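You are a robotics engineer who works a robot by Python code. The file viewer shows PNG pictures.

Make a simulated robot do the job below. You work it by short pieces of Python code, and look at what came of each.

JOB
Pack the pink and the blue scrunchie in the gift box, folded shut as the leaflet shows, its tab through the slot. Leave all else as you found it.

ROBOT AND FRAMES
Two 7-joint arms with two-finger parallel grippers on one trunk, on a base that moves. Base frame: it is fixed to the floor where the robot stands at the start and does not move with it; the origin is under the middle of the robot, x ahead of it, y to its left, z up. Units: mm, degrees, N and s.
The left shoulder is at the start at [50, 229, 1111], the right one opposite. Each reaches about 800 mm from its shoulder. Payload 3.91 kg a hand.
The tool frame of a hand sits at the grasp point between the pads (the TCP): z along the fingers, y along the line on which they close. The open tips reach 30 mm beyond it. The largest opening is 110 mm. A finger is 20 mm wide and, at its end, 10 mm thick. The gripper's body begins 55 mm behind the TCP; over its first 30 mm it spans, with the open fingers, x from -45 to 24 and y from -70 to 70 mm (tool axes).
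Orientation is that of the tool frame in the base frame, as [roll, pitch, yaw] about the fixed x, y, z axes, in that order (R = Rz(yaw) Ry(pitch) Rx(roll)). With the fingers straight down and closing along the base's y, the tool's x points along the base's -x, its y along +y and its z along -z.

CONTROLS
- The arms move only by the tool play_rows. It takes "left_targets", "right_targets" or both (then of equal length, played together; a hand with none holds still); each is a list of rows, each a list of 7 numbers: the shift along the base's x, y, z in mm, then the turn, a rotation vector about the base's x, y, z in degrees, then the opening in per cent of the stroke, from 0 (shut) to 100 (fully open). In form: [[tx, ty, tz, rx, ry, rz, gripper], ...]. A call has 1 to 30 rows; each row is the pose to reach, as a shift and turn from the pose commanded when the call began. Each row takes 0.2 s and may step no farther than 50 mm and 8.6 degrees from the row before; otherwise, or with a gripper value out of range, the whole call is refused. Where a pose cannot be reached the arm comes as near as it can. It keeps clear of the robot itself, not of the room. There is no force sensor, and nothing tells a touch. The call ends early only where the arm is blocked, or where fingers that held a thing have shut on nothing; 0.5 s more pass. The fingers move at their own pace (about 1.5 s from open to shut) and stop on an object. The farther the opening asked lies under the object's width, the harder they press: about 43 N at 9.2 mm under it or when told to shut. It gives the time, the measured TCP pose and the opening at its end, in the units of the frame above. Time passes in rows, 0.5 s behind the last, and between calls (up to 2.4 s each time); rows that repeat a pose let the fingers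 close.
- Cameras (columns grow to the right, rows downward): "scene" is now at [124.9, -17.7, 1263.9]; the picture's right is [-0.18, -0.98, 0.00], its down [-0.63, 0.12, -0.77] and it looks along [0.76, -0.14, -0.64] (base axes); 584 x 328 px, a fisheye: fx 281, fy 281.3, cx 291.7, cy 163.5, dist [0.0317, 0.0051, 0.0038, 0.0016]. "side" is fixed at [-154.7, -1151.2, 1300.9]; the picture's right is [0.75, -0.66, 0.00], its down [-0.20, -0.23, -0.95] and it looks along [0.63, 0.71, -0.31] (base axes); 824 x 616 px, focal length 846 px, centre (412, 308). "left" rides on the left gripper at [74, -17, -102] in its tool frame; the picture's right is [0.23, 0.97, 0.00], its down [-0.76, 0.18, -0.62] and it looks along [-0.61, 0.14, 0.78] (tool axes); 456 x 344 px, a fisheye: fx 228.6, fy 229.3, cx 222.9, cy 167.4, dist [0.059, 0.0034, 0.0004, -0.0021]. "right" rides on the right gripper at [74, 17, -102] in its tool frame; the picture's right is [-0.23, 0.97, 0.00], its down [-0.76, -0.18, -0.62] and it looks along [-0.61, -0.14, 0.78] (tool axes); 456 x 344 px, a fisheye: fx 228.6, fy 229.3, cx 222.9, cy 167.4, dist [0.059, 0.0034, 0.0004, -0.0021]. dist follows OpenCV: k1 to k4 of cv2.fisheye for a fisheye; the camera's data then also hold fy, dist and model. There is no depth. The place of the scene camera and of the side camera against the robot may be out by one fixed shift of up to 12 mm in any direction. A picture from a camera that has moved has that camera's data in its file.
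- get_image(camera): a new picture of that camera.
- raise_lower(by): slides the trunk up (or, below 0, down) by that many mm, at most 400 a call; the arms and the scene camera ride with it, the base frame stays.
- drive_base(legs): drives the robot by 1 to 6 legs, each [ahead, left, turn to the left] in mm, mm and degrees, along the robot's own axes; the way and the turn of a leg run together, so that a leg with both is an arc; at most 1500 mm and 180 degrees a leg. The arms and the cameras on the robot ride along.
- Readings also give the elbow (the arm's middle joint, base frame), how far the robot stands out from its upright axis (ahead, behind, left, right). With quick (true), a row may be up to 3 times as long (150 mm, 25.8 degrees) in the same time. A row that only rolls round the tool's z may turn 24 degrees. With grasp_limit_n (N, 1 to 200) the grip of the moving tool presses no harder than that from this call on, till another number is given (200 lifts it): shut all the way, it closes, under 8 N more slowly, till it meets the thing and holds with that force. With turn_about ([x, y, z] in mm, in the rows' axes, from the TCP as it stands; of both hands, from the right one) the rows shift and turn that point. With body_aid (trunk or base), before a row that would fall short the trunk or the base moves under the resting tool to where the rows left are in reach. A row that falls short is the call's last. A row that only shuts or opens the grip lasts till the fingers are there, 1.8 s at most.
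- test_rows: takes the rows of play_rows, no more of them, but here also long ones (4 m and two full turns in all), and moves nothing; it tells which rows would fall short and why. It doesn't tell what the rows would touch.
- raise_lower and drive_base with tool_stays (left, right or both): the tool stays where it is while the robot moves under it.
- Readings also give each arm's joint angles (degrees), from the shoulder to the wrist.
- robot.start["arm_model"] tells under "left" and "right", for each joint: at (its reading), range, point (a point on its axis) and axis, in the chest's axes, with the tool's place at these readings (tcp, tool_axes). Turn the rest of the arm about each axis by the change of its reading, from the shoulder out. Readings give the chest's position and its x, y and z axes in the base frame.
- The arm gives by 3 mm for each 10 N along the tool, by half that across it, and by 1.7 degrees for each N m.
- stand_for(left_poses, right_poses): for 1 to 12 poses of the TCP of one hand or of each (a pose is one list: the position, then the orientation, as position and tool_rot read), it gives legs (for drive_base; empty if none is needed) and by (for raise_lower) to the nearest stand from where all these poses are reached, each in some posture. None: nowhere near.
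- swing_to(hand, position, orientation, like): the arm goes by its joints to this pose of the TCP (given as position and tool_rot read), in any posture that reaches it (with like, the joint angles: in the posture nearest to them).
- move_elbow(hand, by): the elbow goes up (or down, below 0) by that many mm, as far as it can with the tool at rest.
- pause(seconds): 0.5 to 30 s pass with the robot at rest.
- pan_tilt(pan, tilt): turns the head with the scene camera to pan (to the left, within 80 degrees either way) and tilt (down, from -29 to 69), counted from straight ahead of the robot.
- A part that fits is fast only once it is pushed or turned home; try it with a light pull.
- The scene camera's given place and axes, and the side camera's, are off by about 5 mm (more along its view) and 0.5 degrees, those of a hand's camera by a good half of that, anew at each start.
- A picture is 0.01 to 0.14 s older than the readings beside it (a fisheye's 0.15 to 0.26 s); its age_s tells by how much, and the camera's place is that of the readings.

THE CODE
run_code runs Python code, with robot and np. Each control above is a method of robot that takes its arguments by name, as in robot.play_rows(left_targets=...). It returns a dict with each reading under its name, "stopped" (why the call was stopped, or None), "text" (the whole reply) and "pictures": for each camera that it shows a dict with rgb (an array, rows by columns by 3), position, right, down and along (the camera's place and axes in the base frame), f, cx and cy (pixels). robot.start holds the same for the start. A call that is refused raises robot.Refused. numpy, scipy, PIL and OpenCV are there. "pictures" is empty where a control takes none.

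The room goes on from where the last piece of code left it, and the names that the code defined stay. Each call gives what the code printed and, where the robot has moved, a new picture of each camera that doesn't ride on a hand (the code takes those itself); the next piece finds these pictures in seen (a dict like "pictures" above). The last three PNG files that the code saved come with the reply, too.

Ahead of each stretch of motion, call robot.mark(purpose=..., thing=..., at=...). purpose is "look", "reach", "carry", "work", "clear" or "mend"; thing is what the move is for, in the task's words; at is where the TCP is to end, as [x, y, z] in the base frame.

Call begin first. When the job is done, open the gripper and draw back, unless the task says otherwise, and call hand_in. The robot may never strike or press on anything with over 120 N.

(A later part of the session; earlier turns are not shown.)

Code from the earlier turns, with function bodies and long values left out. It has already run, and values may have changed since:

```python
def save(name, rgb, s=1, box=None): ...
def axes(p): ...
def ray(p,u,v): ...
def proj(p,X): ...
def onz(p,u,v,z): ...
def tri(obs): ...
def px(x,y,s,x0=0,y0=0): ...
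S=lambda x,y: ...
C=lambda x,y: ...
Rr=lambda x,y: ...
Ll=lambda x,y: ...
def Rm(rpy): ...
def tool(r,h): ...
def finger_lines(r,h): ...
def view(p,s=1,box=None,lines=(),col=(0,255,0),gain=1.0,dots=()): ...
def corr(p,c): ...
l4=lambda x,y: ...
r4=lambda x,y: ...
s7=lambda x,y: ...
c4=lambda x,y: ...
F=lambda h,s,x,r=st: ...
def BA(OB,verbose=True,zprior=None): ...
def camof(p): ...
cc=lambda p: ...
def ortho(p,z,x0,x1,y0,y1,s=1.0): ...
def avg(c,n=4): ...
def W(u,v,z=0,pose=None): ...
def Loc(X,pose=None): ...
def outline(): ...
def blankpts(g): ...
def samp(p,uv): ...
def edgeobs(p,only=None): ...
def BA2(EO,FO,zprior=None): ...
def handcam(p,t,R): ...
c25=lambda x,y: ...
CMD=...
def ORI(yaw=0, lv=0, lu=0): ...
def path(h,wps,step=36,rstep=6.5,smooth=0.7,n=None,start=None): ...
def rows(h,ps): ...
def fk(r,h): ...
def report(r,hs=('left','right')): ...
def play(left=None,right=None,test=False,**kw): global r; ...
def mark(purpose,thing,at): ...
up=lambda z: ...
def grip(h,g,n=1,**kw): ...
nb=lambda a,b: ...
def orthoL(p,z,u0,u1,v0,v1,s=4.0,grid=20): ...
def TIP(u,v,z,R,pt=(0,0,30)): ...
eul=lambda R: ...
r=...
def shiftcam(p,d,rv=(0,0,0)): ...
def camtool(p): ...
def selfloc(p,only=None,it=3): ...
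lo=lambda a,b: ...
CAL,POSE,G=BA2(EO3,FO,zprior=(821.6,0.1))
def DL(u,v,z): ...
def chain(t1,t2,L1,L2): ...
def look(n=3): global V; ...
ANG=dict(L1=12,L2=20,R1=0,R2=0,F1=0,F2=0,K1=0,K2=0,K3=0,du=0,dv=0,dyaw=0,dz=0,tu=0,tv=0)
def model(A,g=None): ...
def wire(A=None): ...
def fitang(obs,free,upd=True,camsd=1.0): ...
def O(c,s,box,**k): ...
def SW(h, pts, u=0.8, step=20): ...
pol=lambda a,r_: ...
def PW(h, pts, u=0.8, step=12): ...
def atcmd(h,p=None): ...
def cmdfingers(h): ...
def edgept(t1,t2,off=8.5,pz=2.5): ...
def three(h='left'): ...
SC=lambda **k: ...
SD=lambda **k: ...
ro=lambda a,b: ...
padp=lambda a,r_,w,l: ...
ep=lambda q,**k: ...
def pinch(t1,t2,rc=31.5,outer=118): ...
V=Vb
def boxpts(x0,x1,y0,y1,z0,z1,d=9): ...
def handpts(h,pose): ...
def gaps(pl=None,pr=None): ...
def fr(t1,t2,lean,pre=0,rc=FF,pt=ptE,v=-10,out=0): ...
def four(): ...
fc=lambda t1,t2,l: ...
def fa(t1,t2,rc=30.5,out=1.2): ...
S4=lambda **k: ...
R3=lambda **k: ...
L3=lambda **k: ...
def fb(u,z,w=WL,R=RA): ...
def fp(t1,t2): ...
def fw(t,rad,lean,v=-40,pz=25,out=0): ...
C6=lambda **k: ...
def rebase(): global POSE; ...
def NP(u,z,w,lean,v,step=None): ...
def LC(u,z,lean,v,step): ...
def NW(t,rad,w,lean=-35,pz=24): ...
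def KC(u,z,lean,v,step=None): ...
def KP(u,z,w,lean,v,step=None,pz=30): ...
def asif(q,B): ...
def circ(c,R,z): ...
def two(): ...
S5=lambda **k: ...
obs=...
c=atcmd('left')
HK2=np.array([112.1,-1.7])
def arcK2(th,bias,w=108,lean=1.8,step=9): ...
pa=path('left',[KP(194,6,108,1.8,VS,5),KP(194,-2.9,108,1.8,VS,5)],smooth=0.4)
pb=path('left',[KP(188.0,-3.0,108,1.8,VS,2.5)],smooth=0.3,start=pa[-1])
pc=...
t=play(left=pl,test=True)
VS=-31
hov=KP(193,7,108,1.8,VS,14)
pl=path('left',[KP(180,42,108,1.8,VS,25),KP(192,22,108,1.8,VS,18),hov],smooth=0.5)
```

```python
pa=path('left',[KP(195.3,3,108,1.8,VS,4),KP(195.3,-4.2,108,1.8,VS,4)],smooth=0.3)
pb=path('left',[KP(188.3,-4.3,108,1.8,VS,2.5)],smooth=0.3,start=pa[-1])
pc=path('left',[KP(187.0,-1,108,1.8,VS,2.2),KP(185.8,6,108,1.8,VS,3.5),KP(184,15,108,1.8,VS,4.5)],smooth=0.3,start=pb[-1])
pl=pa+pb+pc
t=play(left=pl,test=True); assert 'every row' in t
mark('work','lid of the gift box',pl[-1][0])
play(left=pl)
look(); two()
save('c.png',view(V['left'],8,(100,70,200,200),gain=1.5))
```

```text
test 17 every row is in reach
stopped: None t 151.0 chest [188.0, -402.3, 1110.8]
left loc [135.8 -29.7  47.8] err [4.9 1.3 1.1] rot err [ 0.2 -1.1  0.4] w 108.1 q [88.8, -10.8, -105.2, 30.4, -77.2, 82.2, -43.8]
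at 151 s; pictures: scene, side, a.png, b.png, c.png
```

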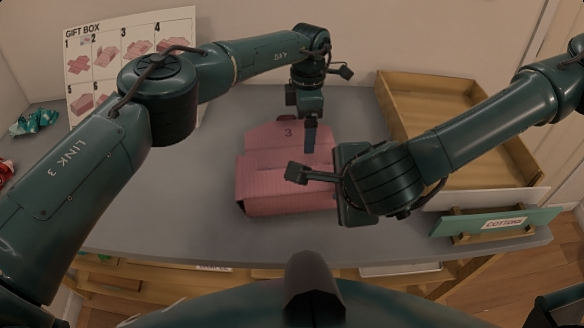

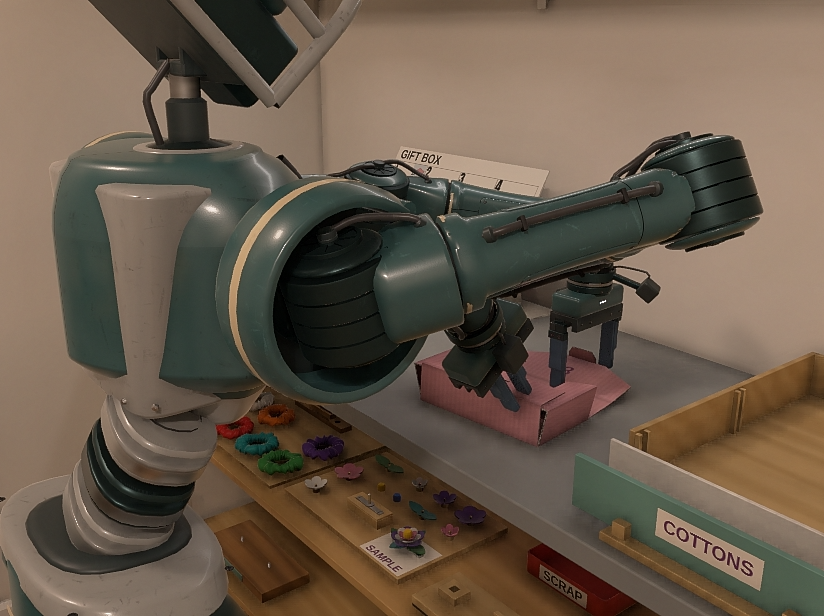

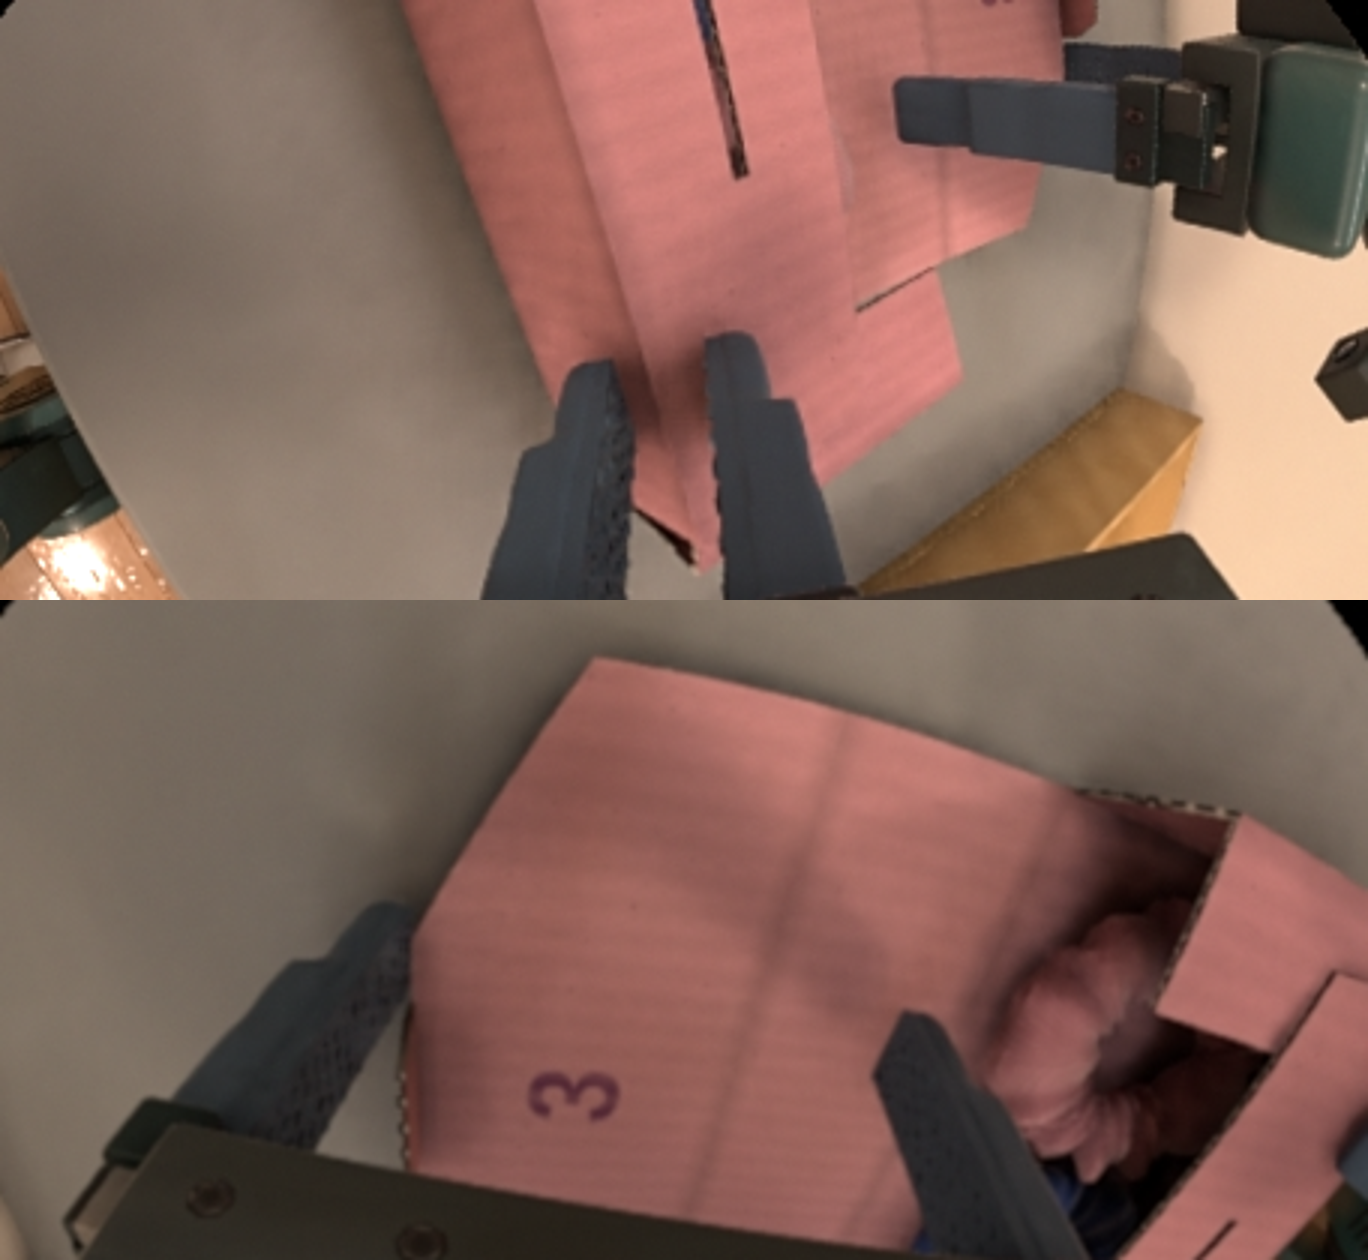

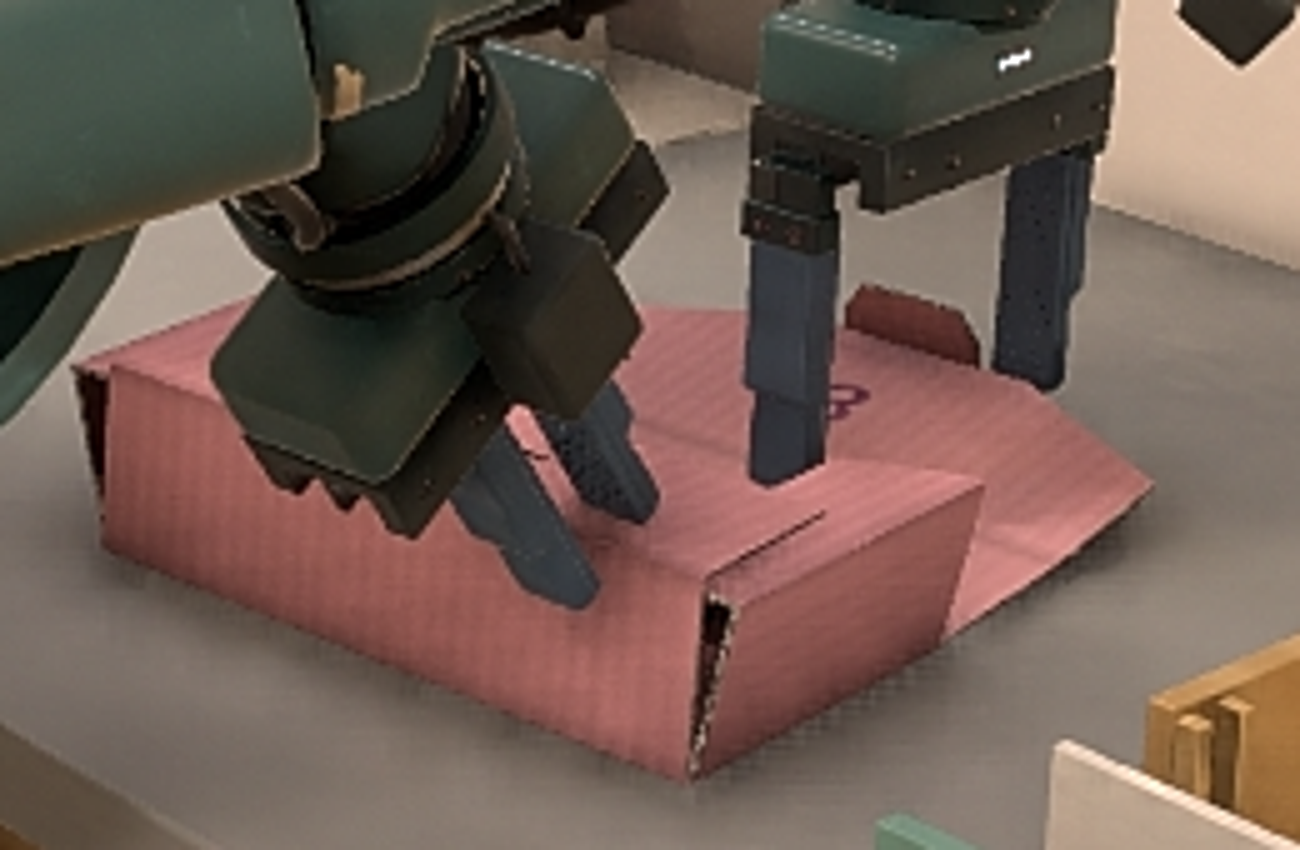

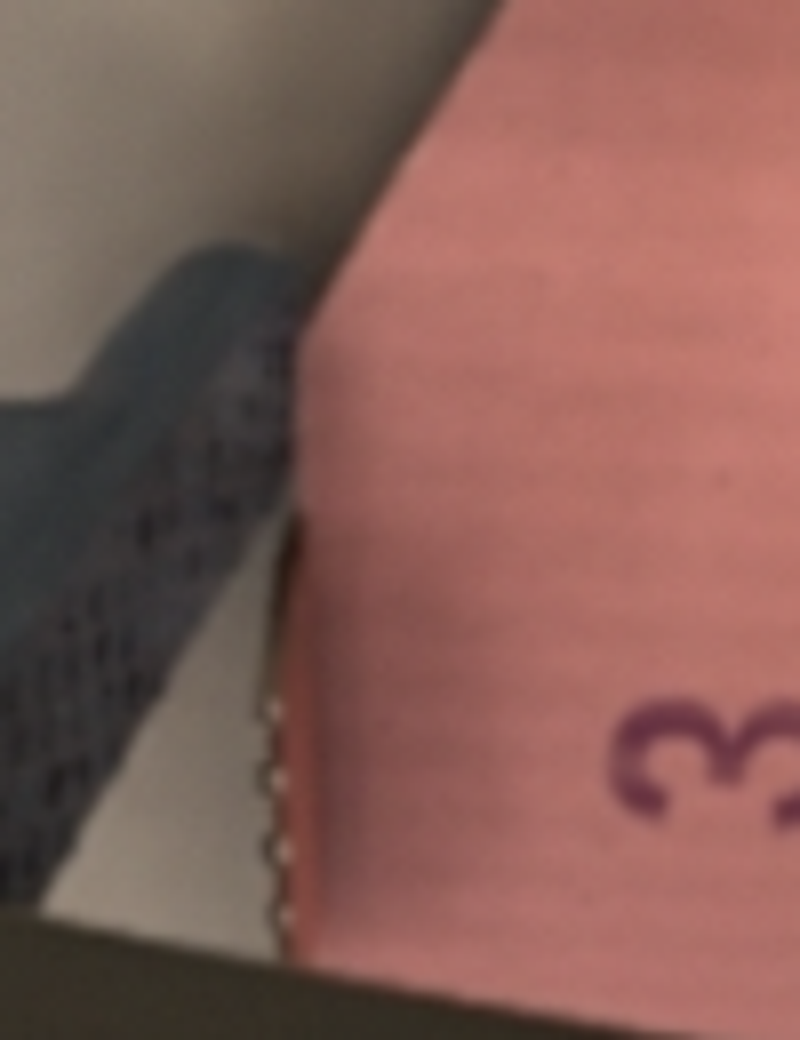

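```python
c=atcmd('left')
# point of the lid's top corner on the pad plane
o,d=ray(c,*px(299,347,8,100,70)); p,R,g=CMD['left']; ot=R.T@(o-p); dt=R.T@d
for y in (-54.2,-54.7,-55.2): print(y,ot+dt*(y-ot[1])/dt[1])
X,e=tri([(cc(V['left']),*px(299,347,8,100,70)),(cc(V['side']),*px(1033,388,5,400,290))]); t,R,w=tool(r,'left'); print(Loc(X),e,R.T@(X-t))
save('a.png',view(cc(V['side']),20,(580,345,630,385),finger_lines(r,'left'),gain=1.8))
save('b.png',view(cc(V['right']),20,(335,0,385,40),finger_lines(r,'left'),gain=1.4))
```

```text
-54.2 [  3.3 -54.2  26.9]
-54.7 [  2.5 -54.7  28.5]
-55.2 [  1.6 -55.2  30.1]
[191.  -32.5  16.7] [1.5 1.5] [  3.3 -55.5  30.4]
at 151 s; pictures: a.png, b.png
```

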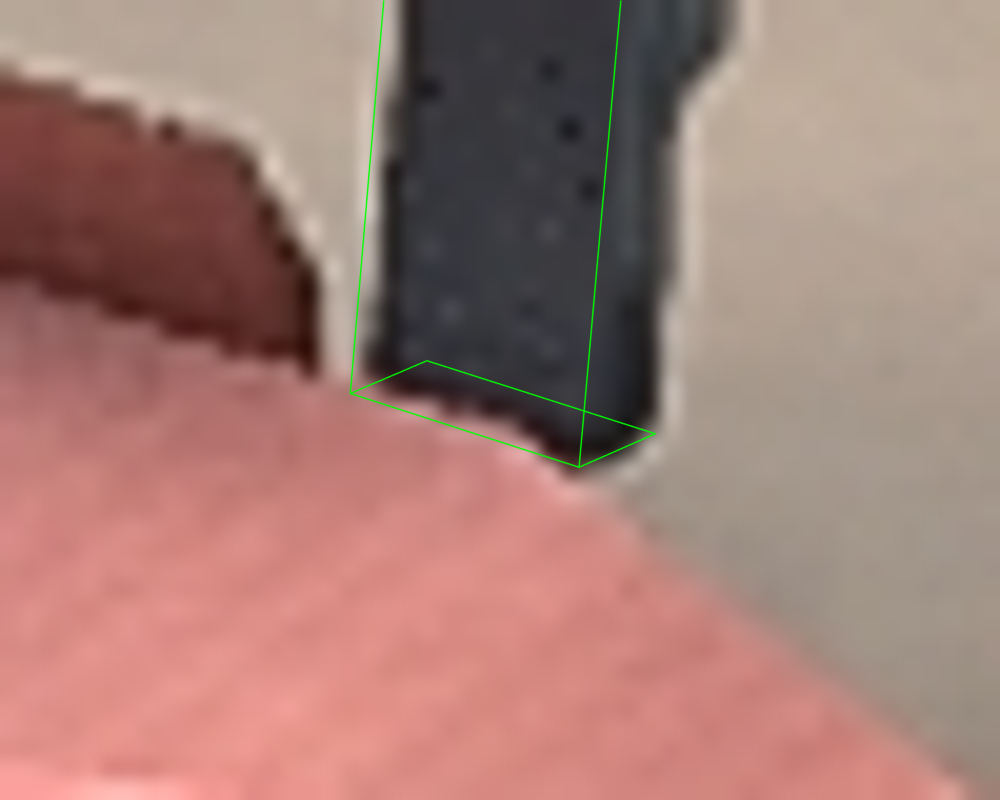

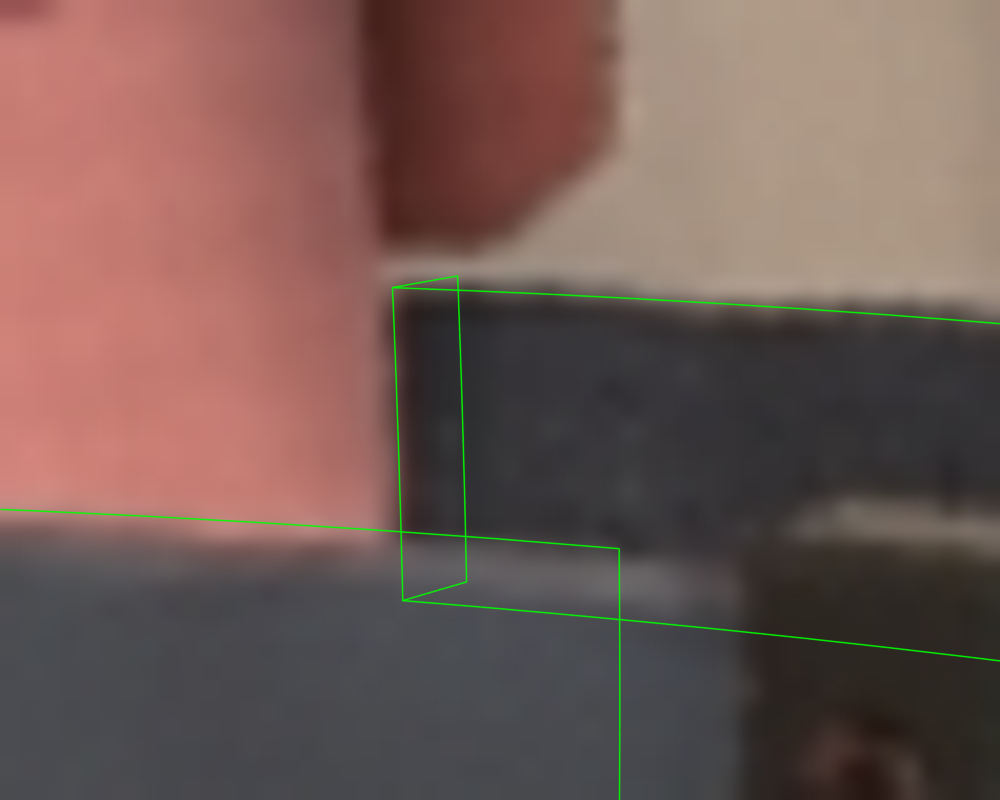

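```python
HK1=np.array([53.2,-2.2])
def polK(ph,D,w=108,lean=1.8,step=12):
    a=np.radians(ph); return KP(HK1[0]+D*np.cos(a),HK1[1]+D*np.sin(a),w,lean,VS,step)
pl=path('left',[polK(12,131.7,step=7)]+[polK(p,131.3) for p in (18,24,30,36,42,48,53,57)],smooth=0.3)
gaps(pl=pl[-4:])
t=play(left=pl,test=True); assert 'every row' in t
mark('work','lid and back wall of the gift box',pl[-1][0])
play(left=pl)
look()
def two():
    save('a.png',np.vstack([view(V['right'],3,(0,0,456,200),gain=1.2),view(V['left'],3,(0,0,456,220),gain=1.2)]))
    save('b.png',view(V['side'],5,(400,290,660,460),gain=1.4))
two()
```

```text
gaps [66, 64, 58, 54]
test 12 every row is in reach
stopped: None t 153.8 chest [187.5, -402.3, 1111.1]
left loc [ 71.8 -31.  138.5] err [ 0.2 -0.  -1.1] rot err [ 0.1 -0.3 -0. ] w 107.2 q [101.6, 0.1, -102.2, 59.9, -72.5, 86.3, -26.5]
at 154 s; pictures: scene, side, a.png, b.png
```

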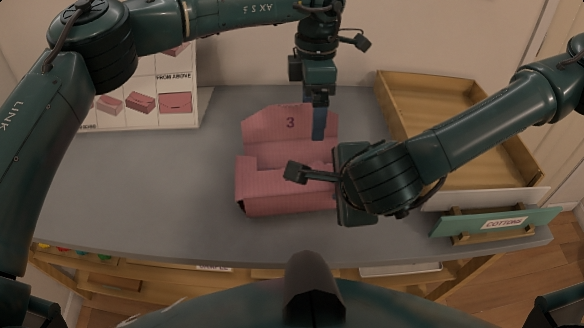

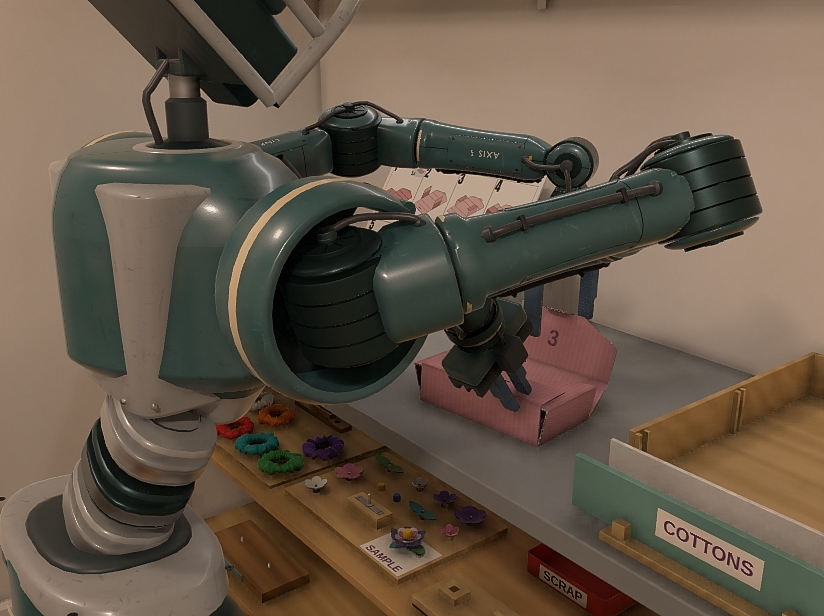

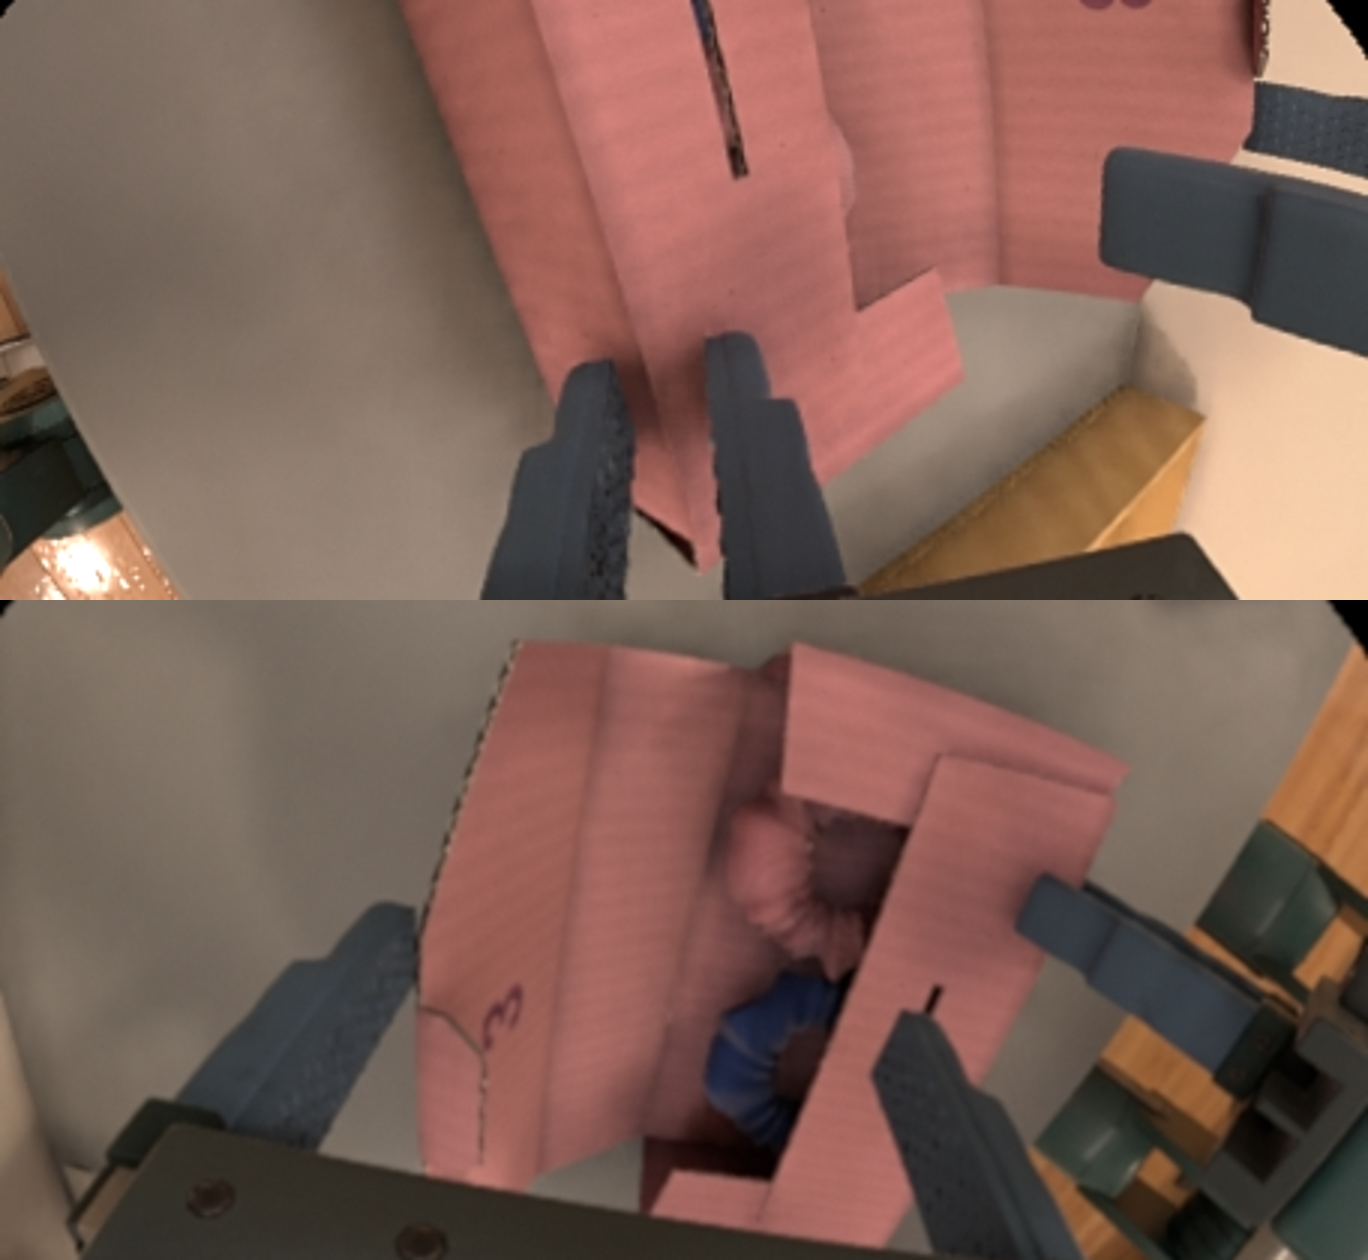

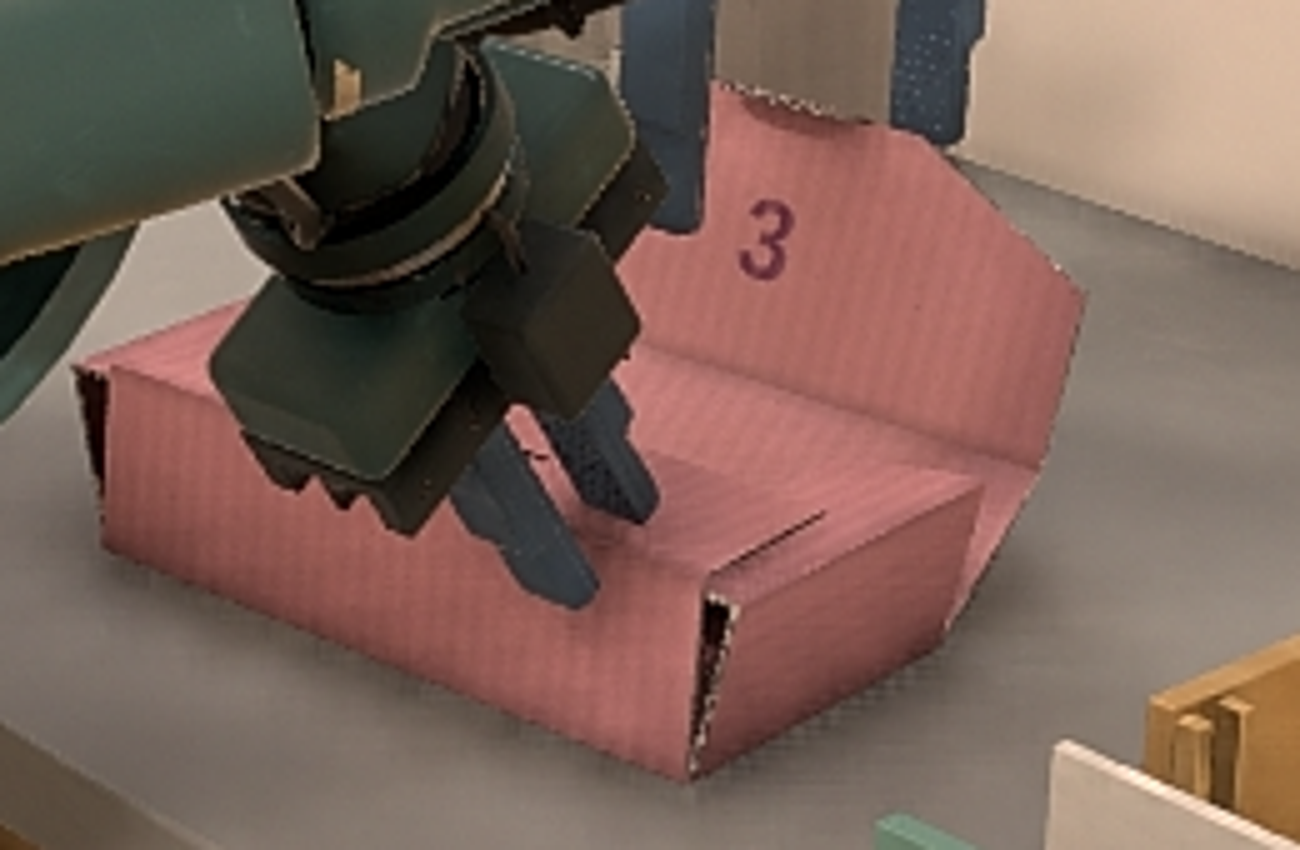

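```python
G.update(k2=79.8)
ANG.update(K1=36,K2=34,K3=85)
obs=S5(B_nL=(104,547),B_nR=(693,779),F1L=(111,365),F1R=(706,577),F2R=(828,512),R1n=(738,603),R1f=(985,484),B_fR=(944,639),L1n=(73,364),K2R=(1085,293),K1R=(1042,467),K3R=(925,137))\
 +R3(SR=(740,176),K1R=(999,285),K3R=(1252,128),K2R=(1137,301))\
 +L3(T1R=(484,455),T1L=(481,560),K3R=(421,338),K2R=(521,41),K1R=(610,48),B_fR=(752,70),R1f=(795,43),B_fL=(640,537),F2R=(939,155),SR=(939,387))
fitang(obs,['L1','R1','F1','F2','K1','K2','K3','du','dv','dyaw','dz'])
print({k:np.round(Loc(v),1) for k,v in model(ANG).items() if k in('C_fL','C_fR','F2L','F2R','K3R','K1R','T0R','SL','SR')})
print([np.round(Loc(onz(cc(V['left']),*px(*xy,3,0,0),POSE[2]+50)),1) for xy in [(783,193),(672,572)]])
```

```text
{'L1': 75.1, 'R1': 77.0, 'F1': 93.7, 'F2': 86.7, 'K1': 39.3, 'K2': 30.9, 'K3': 92.2, 'du': -3.0, 'dv': 2.0, 'dyaw': 1.4, 'dz': -1.6} res px [0.7 1.2 0.7 0.7 1.6 0.9 0.7 2.2 0.2 1.3 0.7 0.9 0.6 0.8 0.6 0.2 0.4 0.4 2.  0.2 0.9 1.4 0.4 1.6 0.3 0.9] cam [-0.5  0.  -0.4 -0.6 -0.   0.2  2.2  0.   0.2]
{'C_fL': array([ 50.7, 104.2,  -1.6]), 'F2L': array([ 2.4, 97.5, 52.4]), 'SL': array([-24.6,  27.7,  52.6]), 'C_fR': array([ 55.4, -97.6,  -1.6]), 'F2R': array([  6.9, -93.3,  52.4]), 'SR': array([-23.3, -24.8,  52.6]), 'K1R': array([100.8, -96.8,  35.5]), 'K3R': array([126.3, -34.5, 110.6]), 'T0R': array([126. , -19.8, 110.6])}
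[array([ 43.2, -69.5,  50. ]), array([40.4, 77.5, 50. ])]
at 154 s; pictures: none, as the robot has not moved
```

```python
HK1=np.array([53.3,-2.4]); e2=lambda t:np.array([np.cos(np.radians(t)),np.sin(np.radians(t))])
def tipK(k1,k2,w,lean,rr=79.6,step=10,off=1.0,v=None):
    P=HK1+58.6*e2(k1)+rr*e2(k1+k2)+off*e2(k1+k2-90); return KP(P[0],P[1],w,lean,VS if v is None else v,step)
print(Loc(tipK(39,33,108,1.8)[0])-Loc(CMD['left'][0]))
ks=np.array([[37,35.5,108,1.8],[33,50,88,2],[28,70,56,3],[24,90,24,4],[22,107,12,5],[21,125,12,6]])
T=np.array([0,2.5,5.5,8.5,10.5,13]); pl=[tipK(*[np.interp(t,T,ks[:,j]) for j in range(4)])[:3] for t in range(1,14)]
print(np.round([Loc(q[0]+q[1]@[0,-q[2]*.55,30]) for q in [CMD['left']]+pl],1)[:,[0,2]].T)
gaps(pl=pl)
t=play(left=pl,test=True); assert 'every row' in t
mark('work','lid of the gift box',pl[-1][0])
play(left=pl)
look(); two()
```

```text
[-0.3 -0.   2. ]
[[124.7 120.4 115.6 110.1 104.1  98.   91.6  85.   78.5  70.9  62.3  54.8  48.3  42.6]
 [107.9 108.8 108.6 108.1 106.9 105.2 102.9 100.1  96.6  91.9  85.6  78.8  71.8  63.9]]
gaps [58, 61, 65, 70, 73, 76, 76, 74, 69, 62, 55, 47, 40]
test 13 every row is in reach
stopped: None t 156.9 chest [187.5, -402.2, 1111.3]
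left loc [ 46.9 -30.8 102.7] err [7.2 0.2 8.3] rot err [-0.2 -1.9  0.6] w 13.8 q [98.4, 2.1, -103.1, 66.6, -73.0, 83.2, -21.8]
at 157 s; pictures: scene, side, a.png, b.png
```

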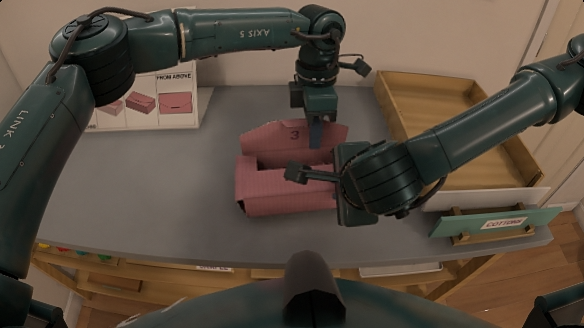

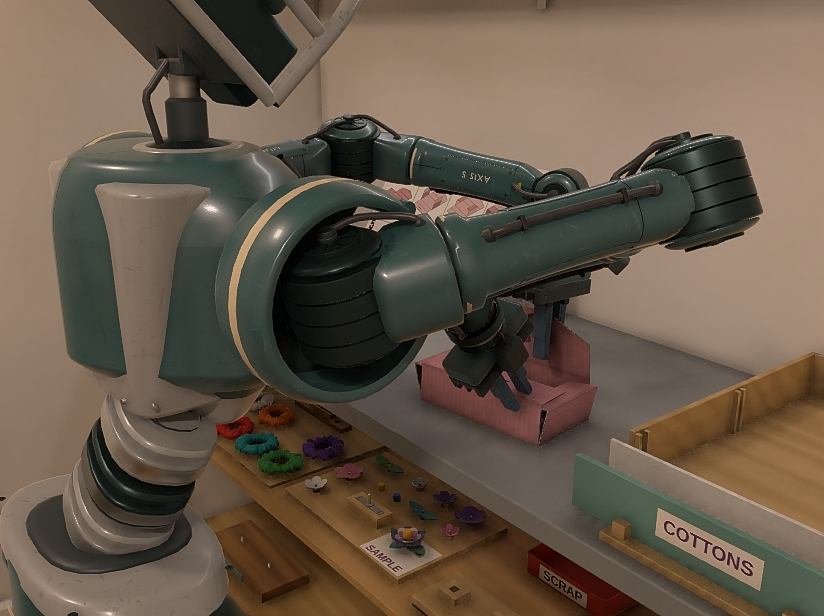

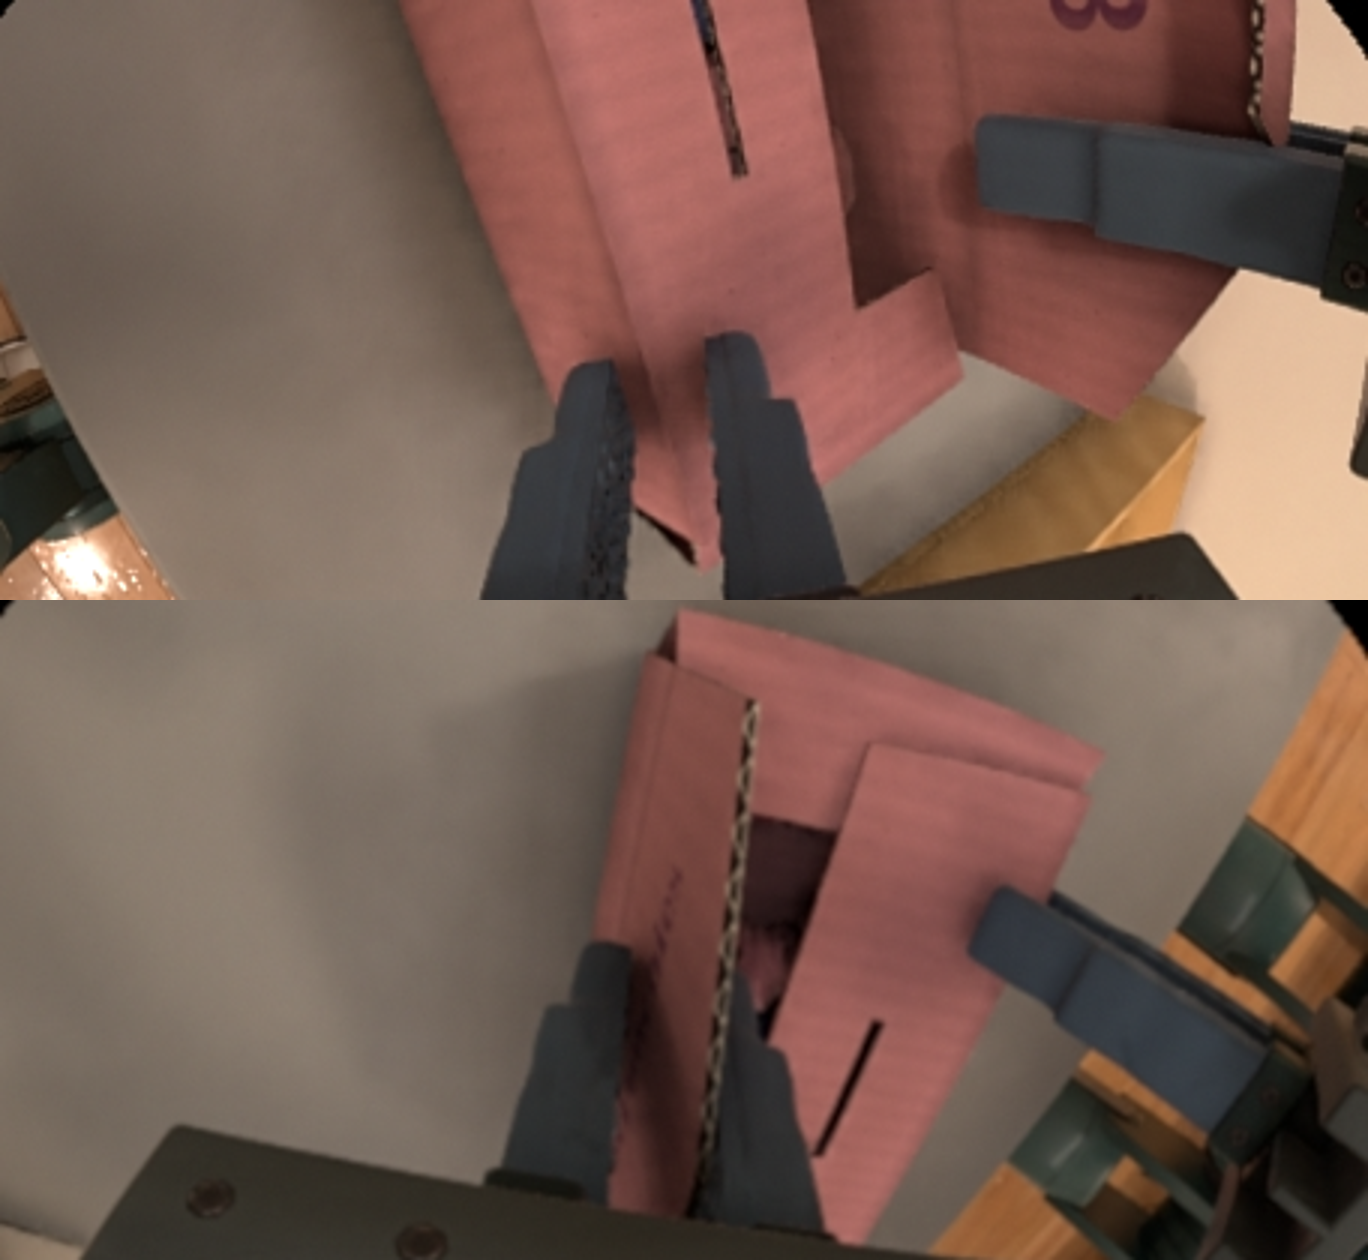

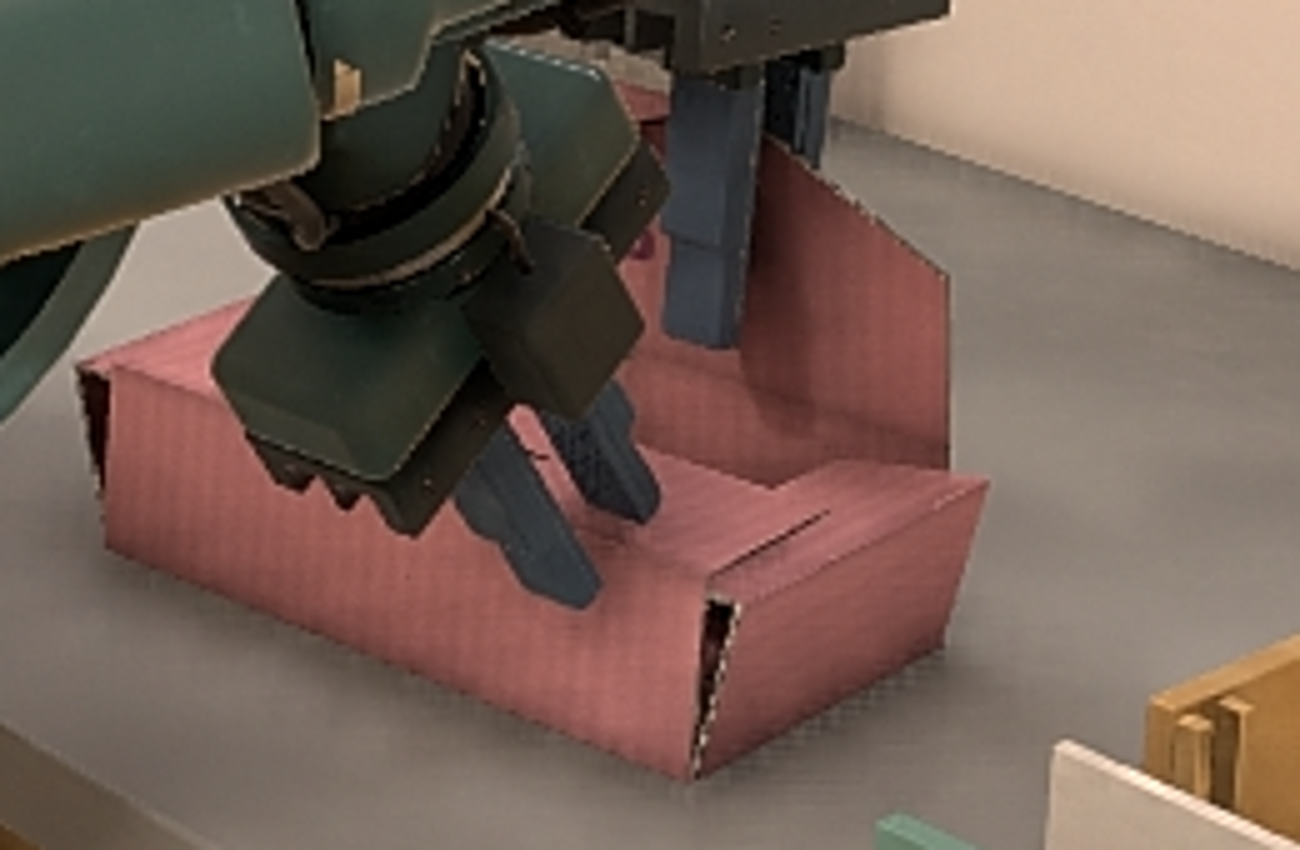

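```python
VS=-33
pl=[KP(48,69,12,5.5,-31),KP(53,73.5,20,5,-31.5),KP(53,76,32,7,-32.5),KP(52,79,44,10,VS),KP(51,81.5,54,13,VS),KP(50,83,64,16,VS)]
gaps(pl=pl)
t=play(left=pl,test=True); assert 'every row' in t
mark('mend','lid of the gift box',pl[-1][0])
play(left=pl)
look(); two(); report(r,['right'])
```

```text
gaps [45, 47, 45, 39, 36, 32]
test 6 every row is in reach
stopped: None t 158.5 chest [187.7, -402.2, 1111.1]
left loc [ 26.2 -33.2 120.1] err [-1.3 -0.2 -0.5] rot err [ 0.2 -0.2  0.2] w 64.5 q [96.9, 0.0, -99.7, 59.4, -64.9, 92.4, -26.1]
stopped: None t 158.5 chest [187.7, -402.2, 1111.1]
right loc [-64.  -61.3  72.6] err [-0.   0.7  3. ] rot err [ 0.1 -0.5  0.1] w 17.1 q [106.2, 27.4, -119.5, 133.4, -131.3, 73.4, 21.4]
at 159 s; pictures: scene, side, a.png, b.png
```

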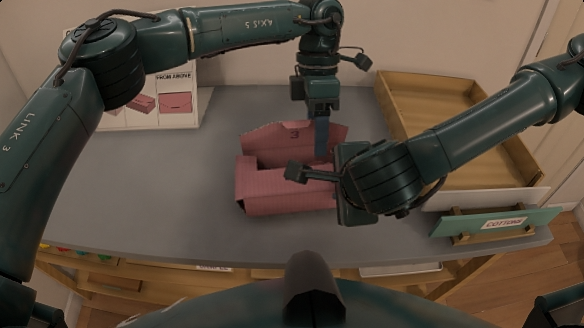

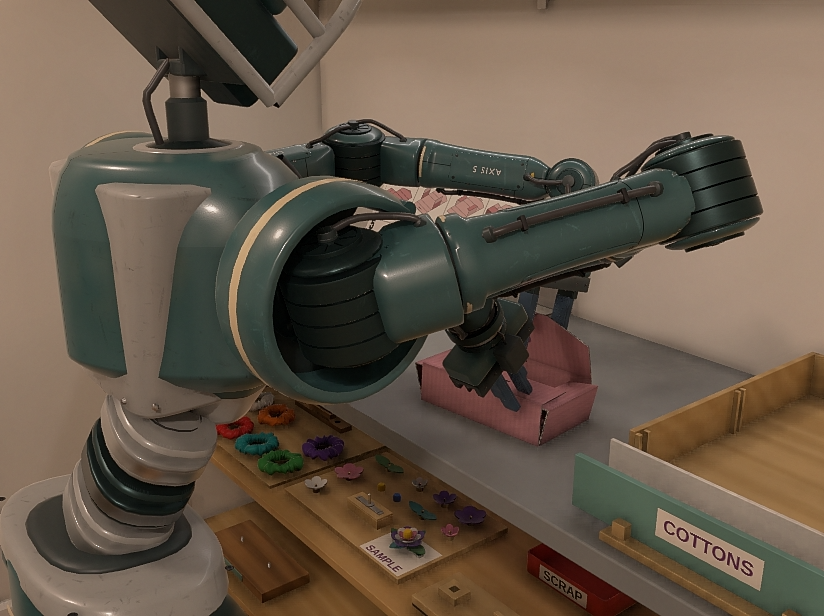

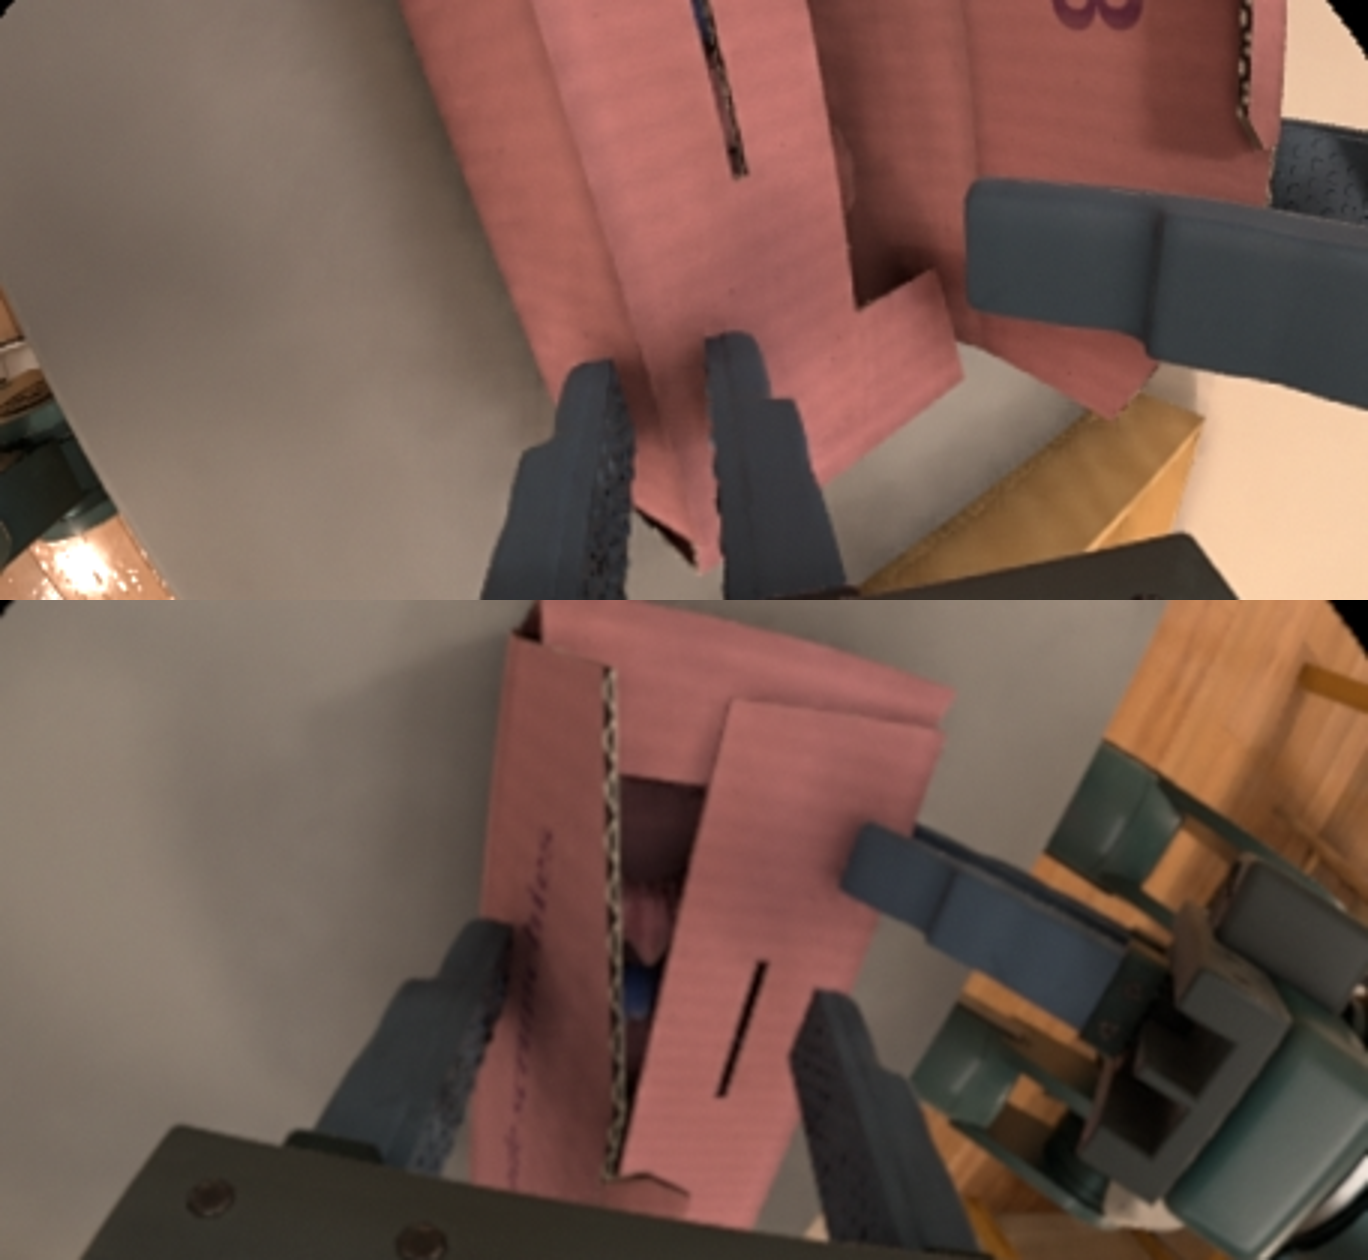

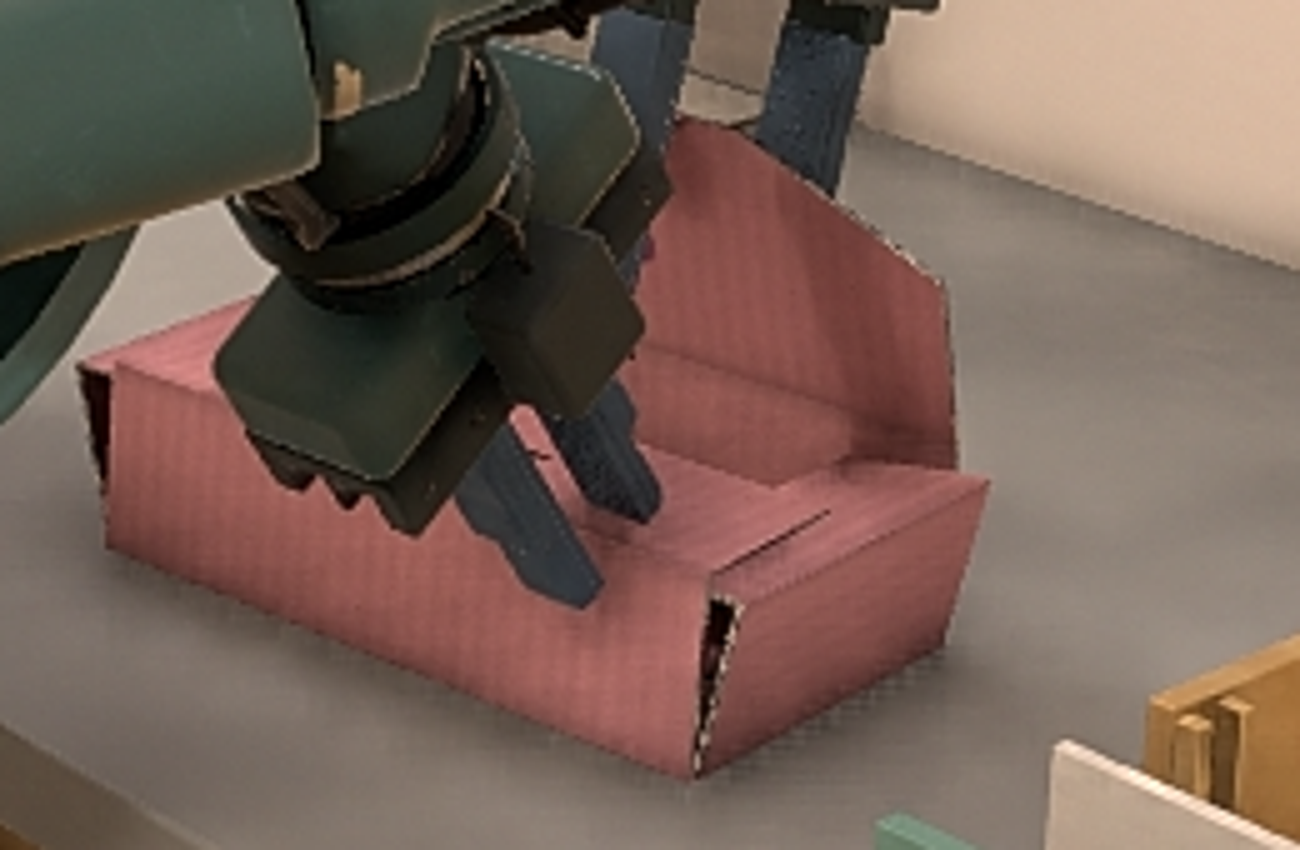

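```python
ANG.update(K1=87,K2=16,K3=88)
obs=S5(B_nL=(107,546),B_nR=(695,779),F1L=(114,364),F1R=(709,575),F2R=(831,511),R1n=(741,601),R1f=(991,481),B_fR=(944,640),L1n=(77,362),K2R=(945,284),K1R=(958,447),K3R=(738,135))\
 +R3(SR=(740,175),K1R=(980,345),K2R=(1115,418),T1R=(1241,118))\
 +L3(K3R=(608,580),K2R=(608,68),K1R=(514,37),F2R=(732,101),SR=(762,362),SL=(721,497),F1R=(943,132))
fitang(obs,['L1','R1','F1','F2','K1','K2','K3','du','dv','dyaw','dz'])
print({k:np.round(Loc(v),1) for k,v in model(ANG).items() if k in('C_fL','C_fR','F2L','F2R','K3R','K1R','K1L','SL','SR')})
HK1=np.array([54.3,-2.4])
ks=np.array([[88,22,17],[89,40,21],[87,55,24],[78,68,25],[62,86,24],[45,103,23],[28,120,22],[14,134,21]])
T=np.array([1,3.5,6,8,10,12,14,16]); pl=[]
for t in range(1,17):
    k1,k2,ln=[np.interp(t,T,ks[:,j]) for j in range(3)]; pl.append(tipK(k1,k2,64,ln,rr=27)[:3])
print(np.round([Loc(q[0]+q[1]@[0,-q[2]*.55,30]) for q in [CMD['left']]+pl],1)[:,[0,2]].T)
gaps(pl=pl)
t=play(left=pl+[tipK(0,165,64,20,rr=27)[:3]],test=True)
```

```text
{'L1': 73.6, 'R1': 78.1, 'F1': 91.0, 'F2': 90.3, 'K1': 91.7, 'K2': 9.5, 'K3': 91.1, 'du': 0.9, 'dv': 1.7, 'dyaw': 1.5, 'dz': -1.7} res px [ 1.3  0.3  0.2  1.4  0.6  0.6  0.4  1.3  0.2  0.9  0.8  3.2  1.7  2.8  0.3  1.9 14.1  1.2  0.8  1.7  0.9  2.8  0.4] cam [ 0.3 -0.3  0.3 -0.7 -0.3  0.9  0.3  0.8 -6. ]
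{'C_fL': array([ 54.2, 104.1,  -1.7]), 'F2L': array([ 3.4, 97.3, 51.4]), 'SL': array([-23.4,  27.3,  52.1]), 'K1L': array([ 52.5, 104.3,  56.8]), 'C_fR': array([ 59.5, -97.7,  -1.7]), 'F2R': array([  8.4, -93.5,  51.4]), 'SR': array([-22. , -25.1,  52.1]), 'K1R': array([ 57.8, -98. ,  56.8]), 'K3R': array([ 40.7, -36.7, 135.1])}
[[50.  48.1 44.3 40.8 38.6 37.6 36.7 40.7 44.7 52.2 59.4 66.8 73.4 79.  83.7 86.6 88.8]
 [83.  81.9 80.6 78.8 77.  75.4 73.5 72.4 70.8 68.2 64.5 59.9 54.2 47.6 40.3 33.8 26.9]]
gaps [31, 29, 27, 26, 25, 25, 28, 31, 34, 38, 40, 42, 42, 44, 45, 47]
test 17 every row is in reach
at 159 s; pictures: scene, side
```

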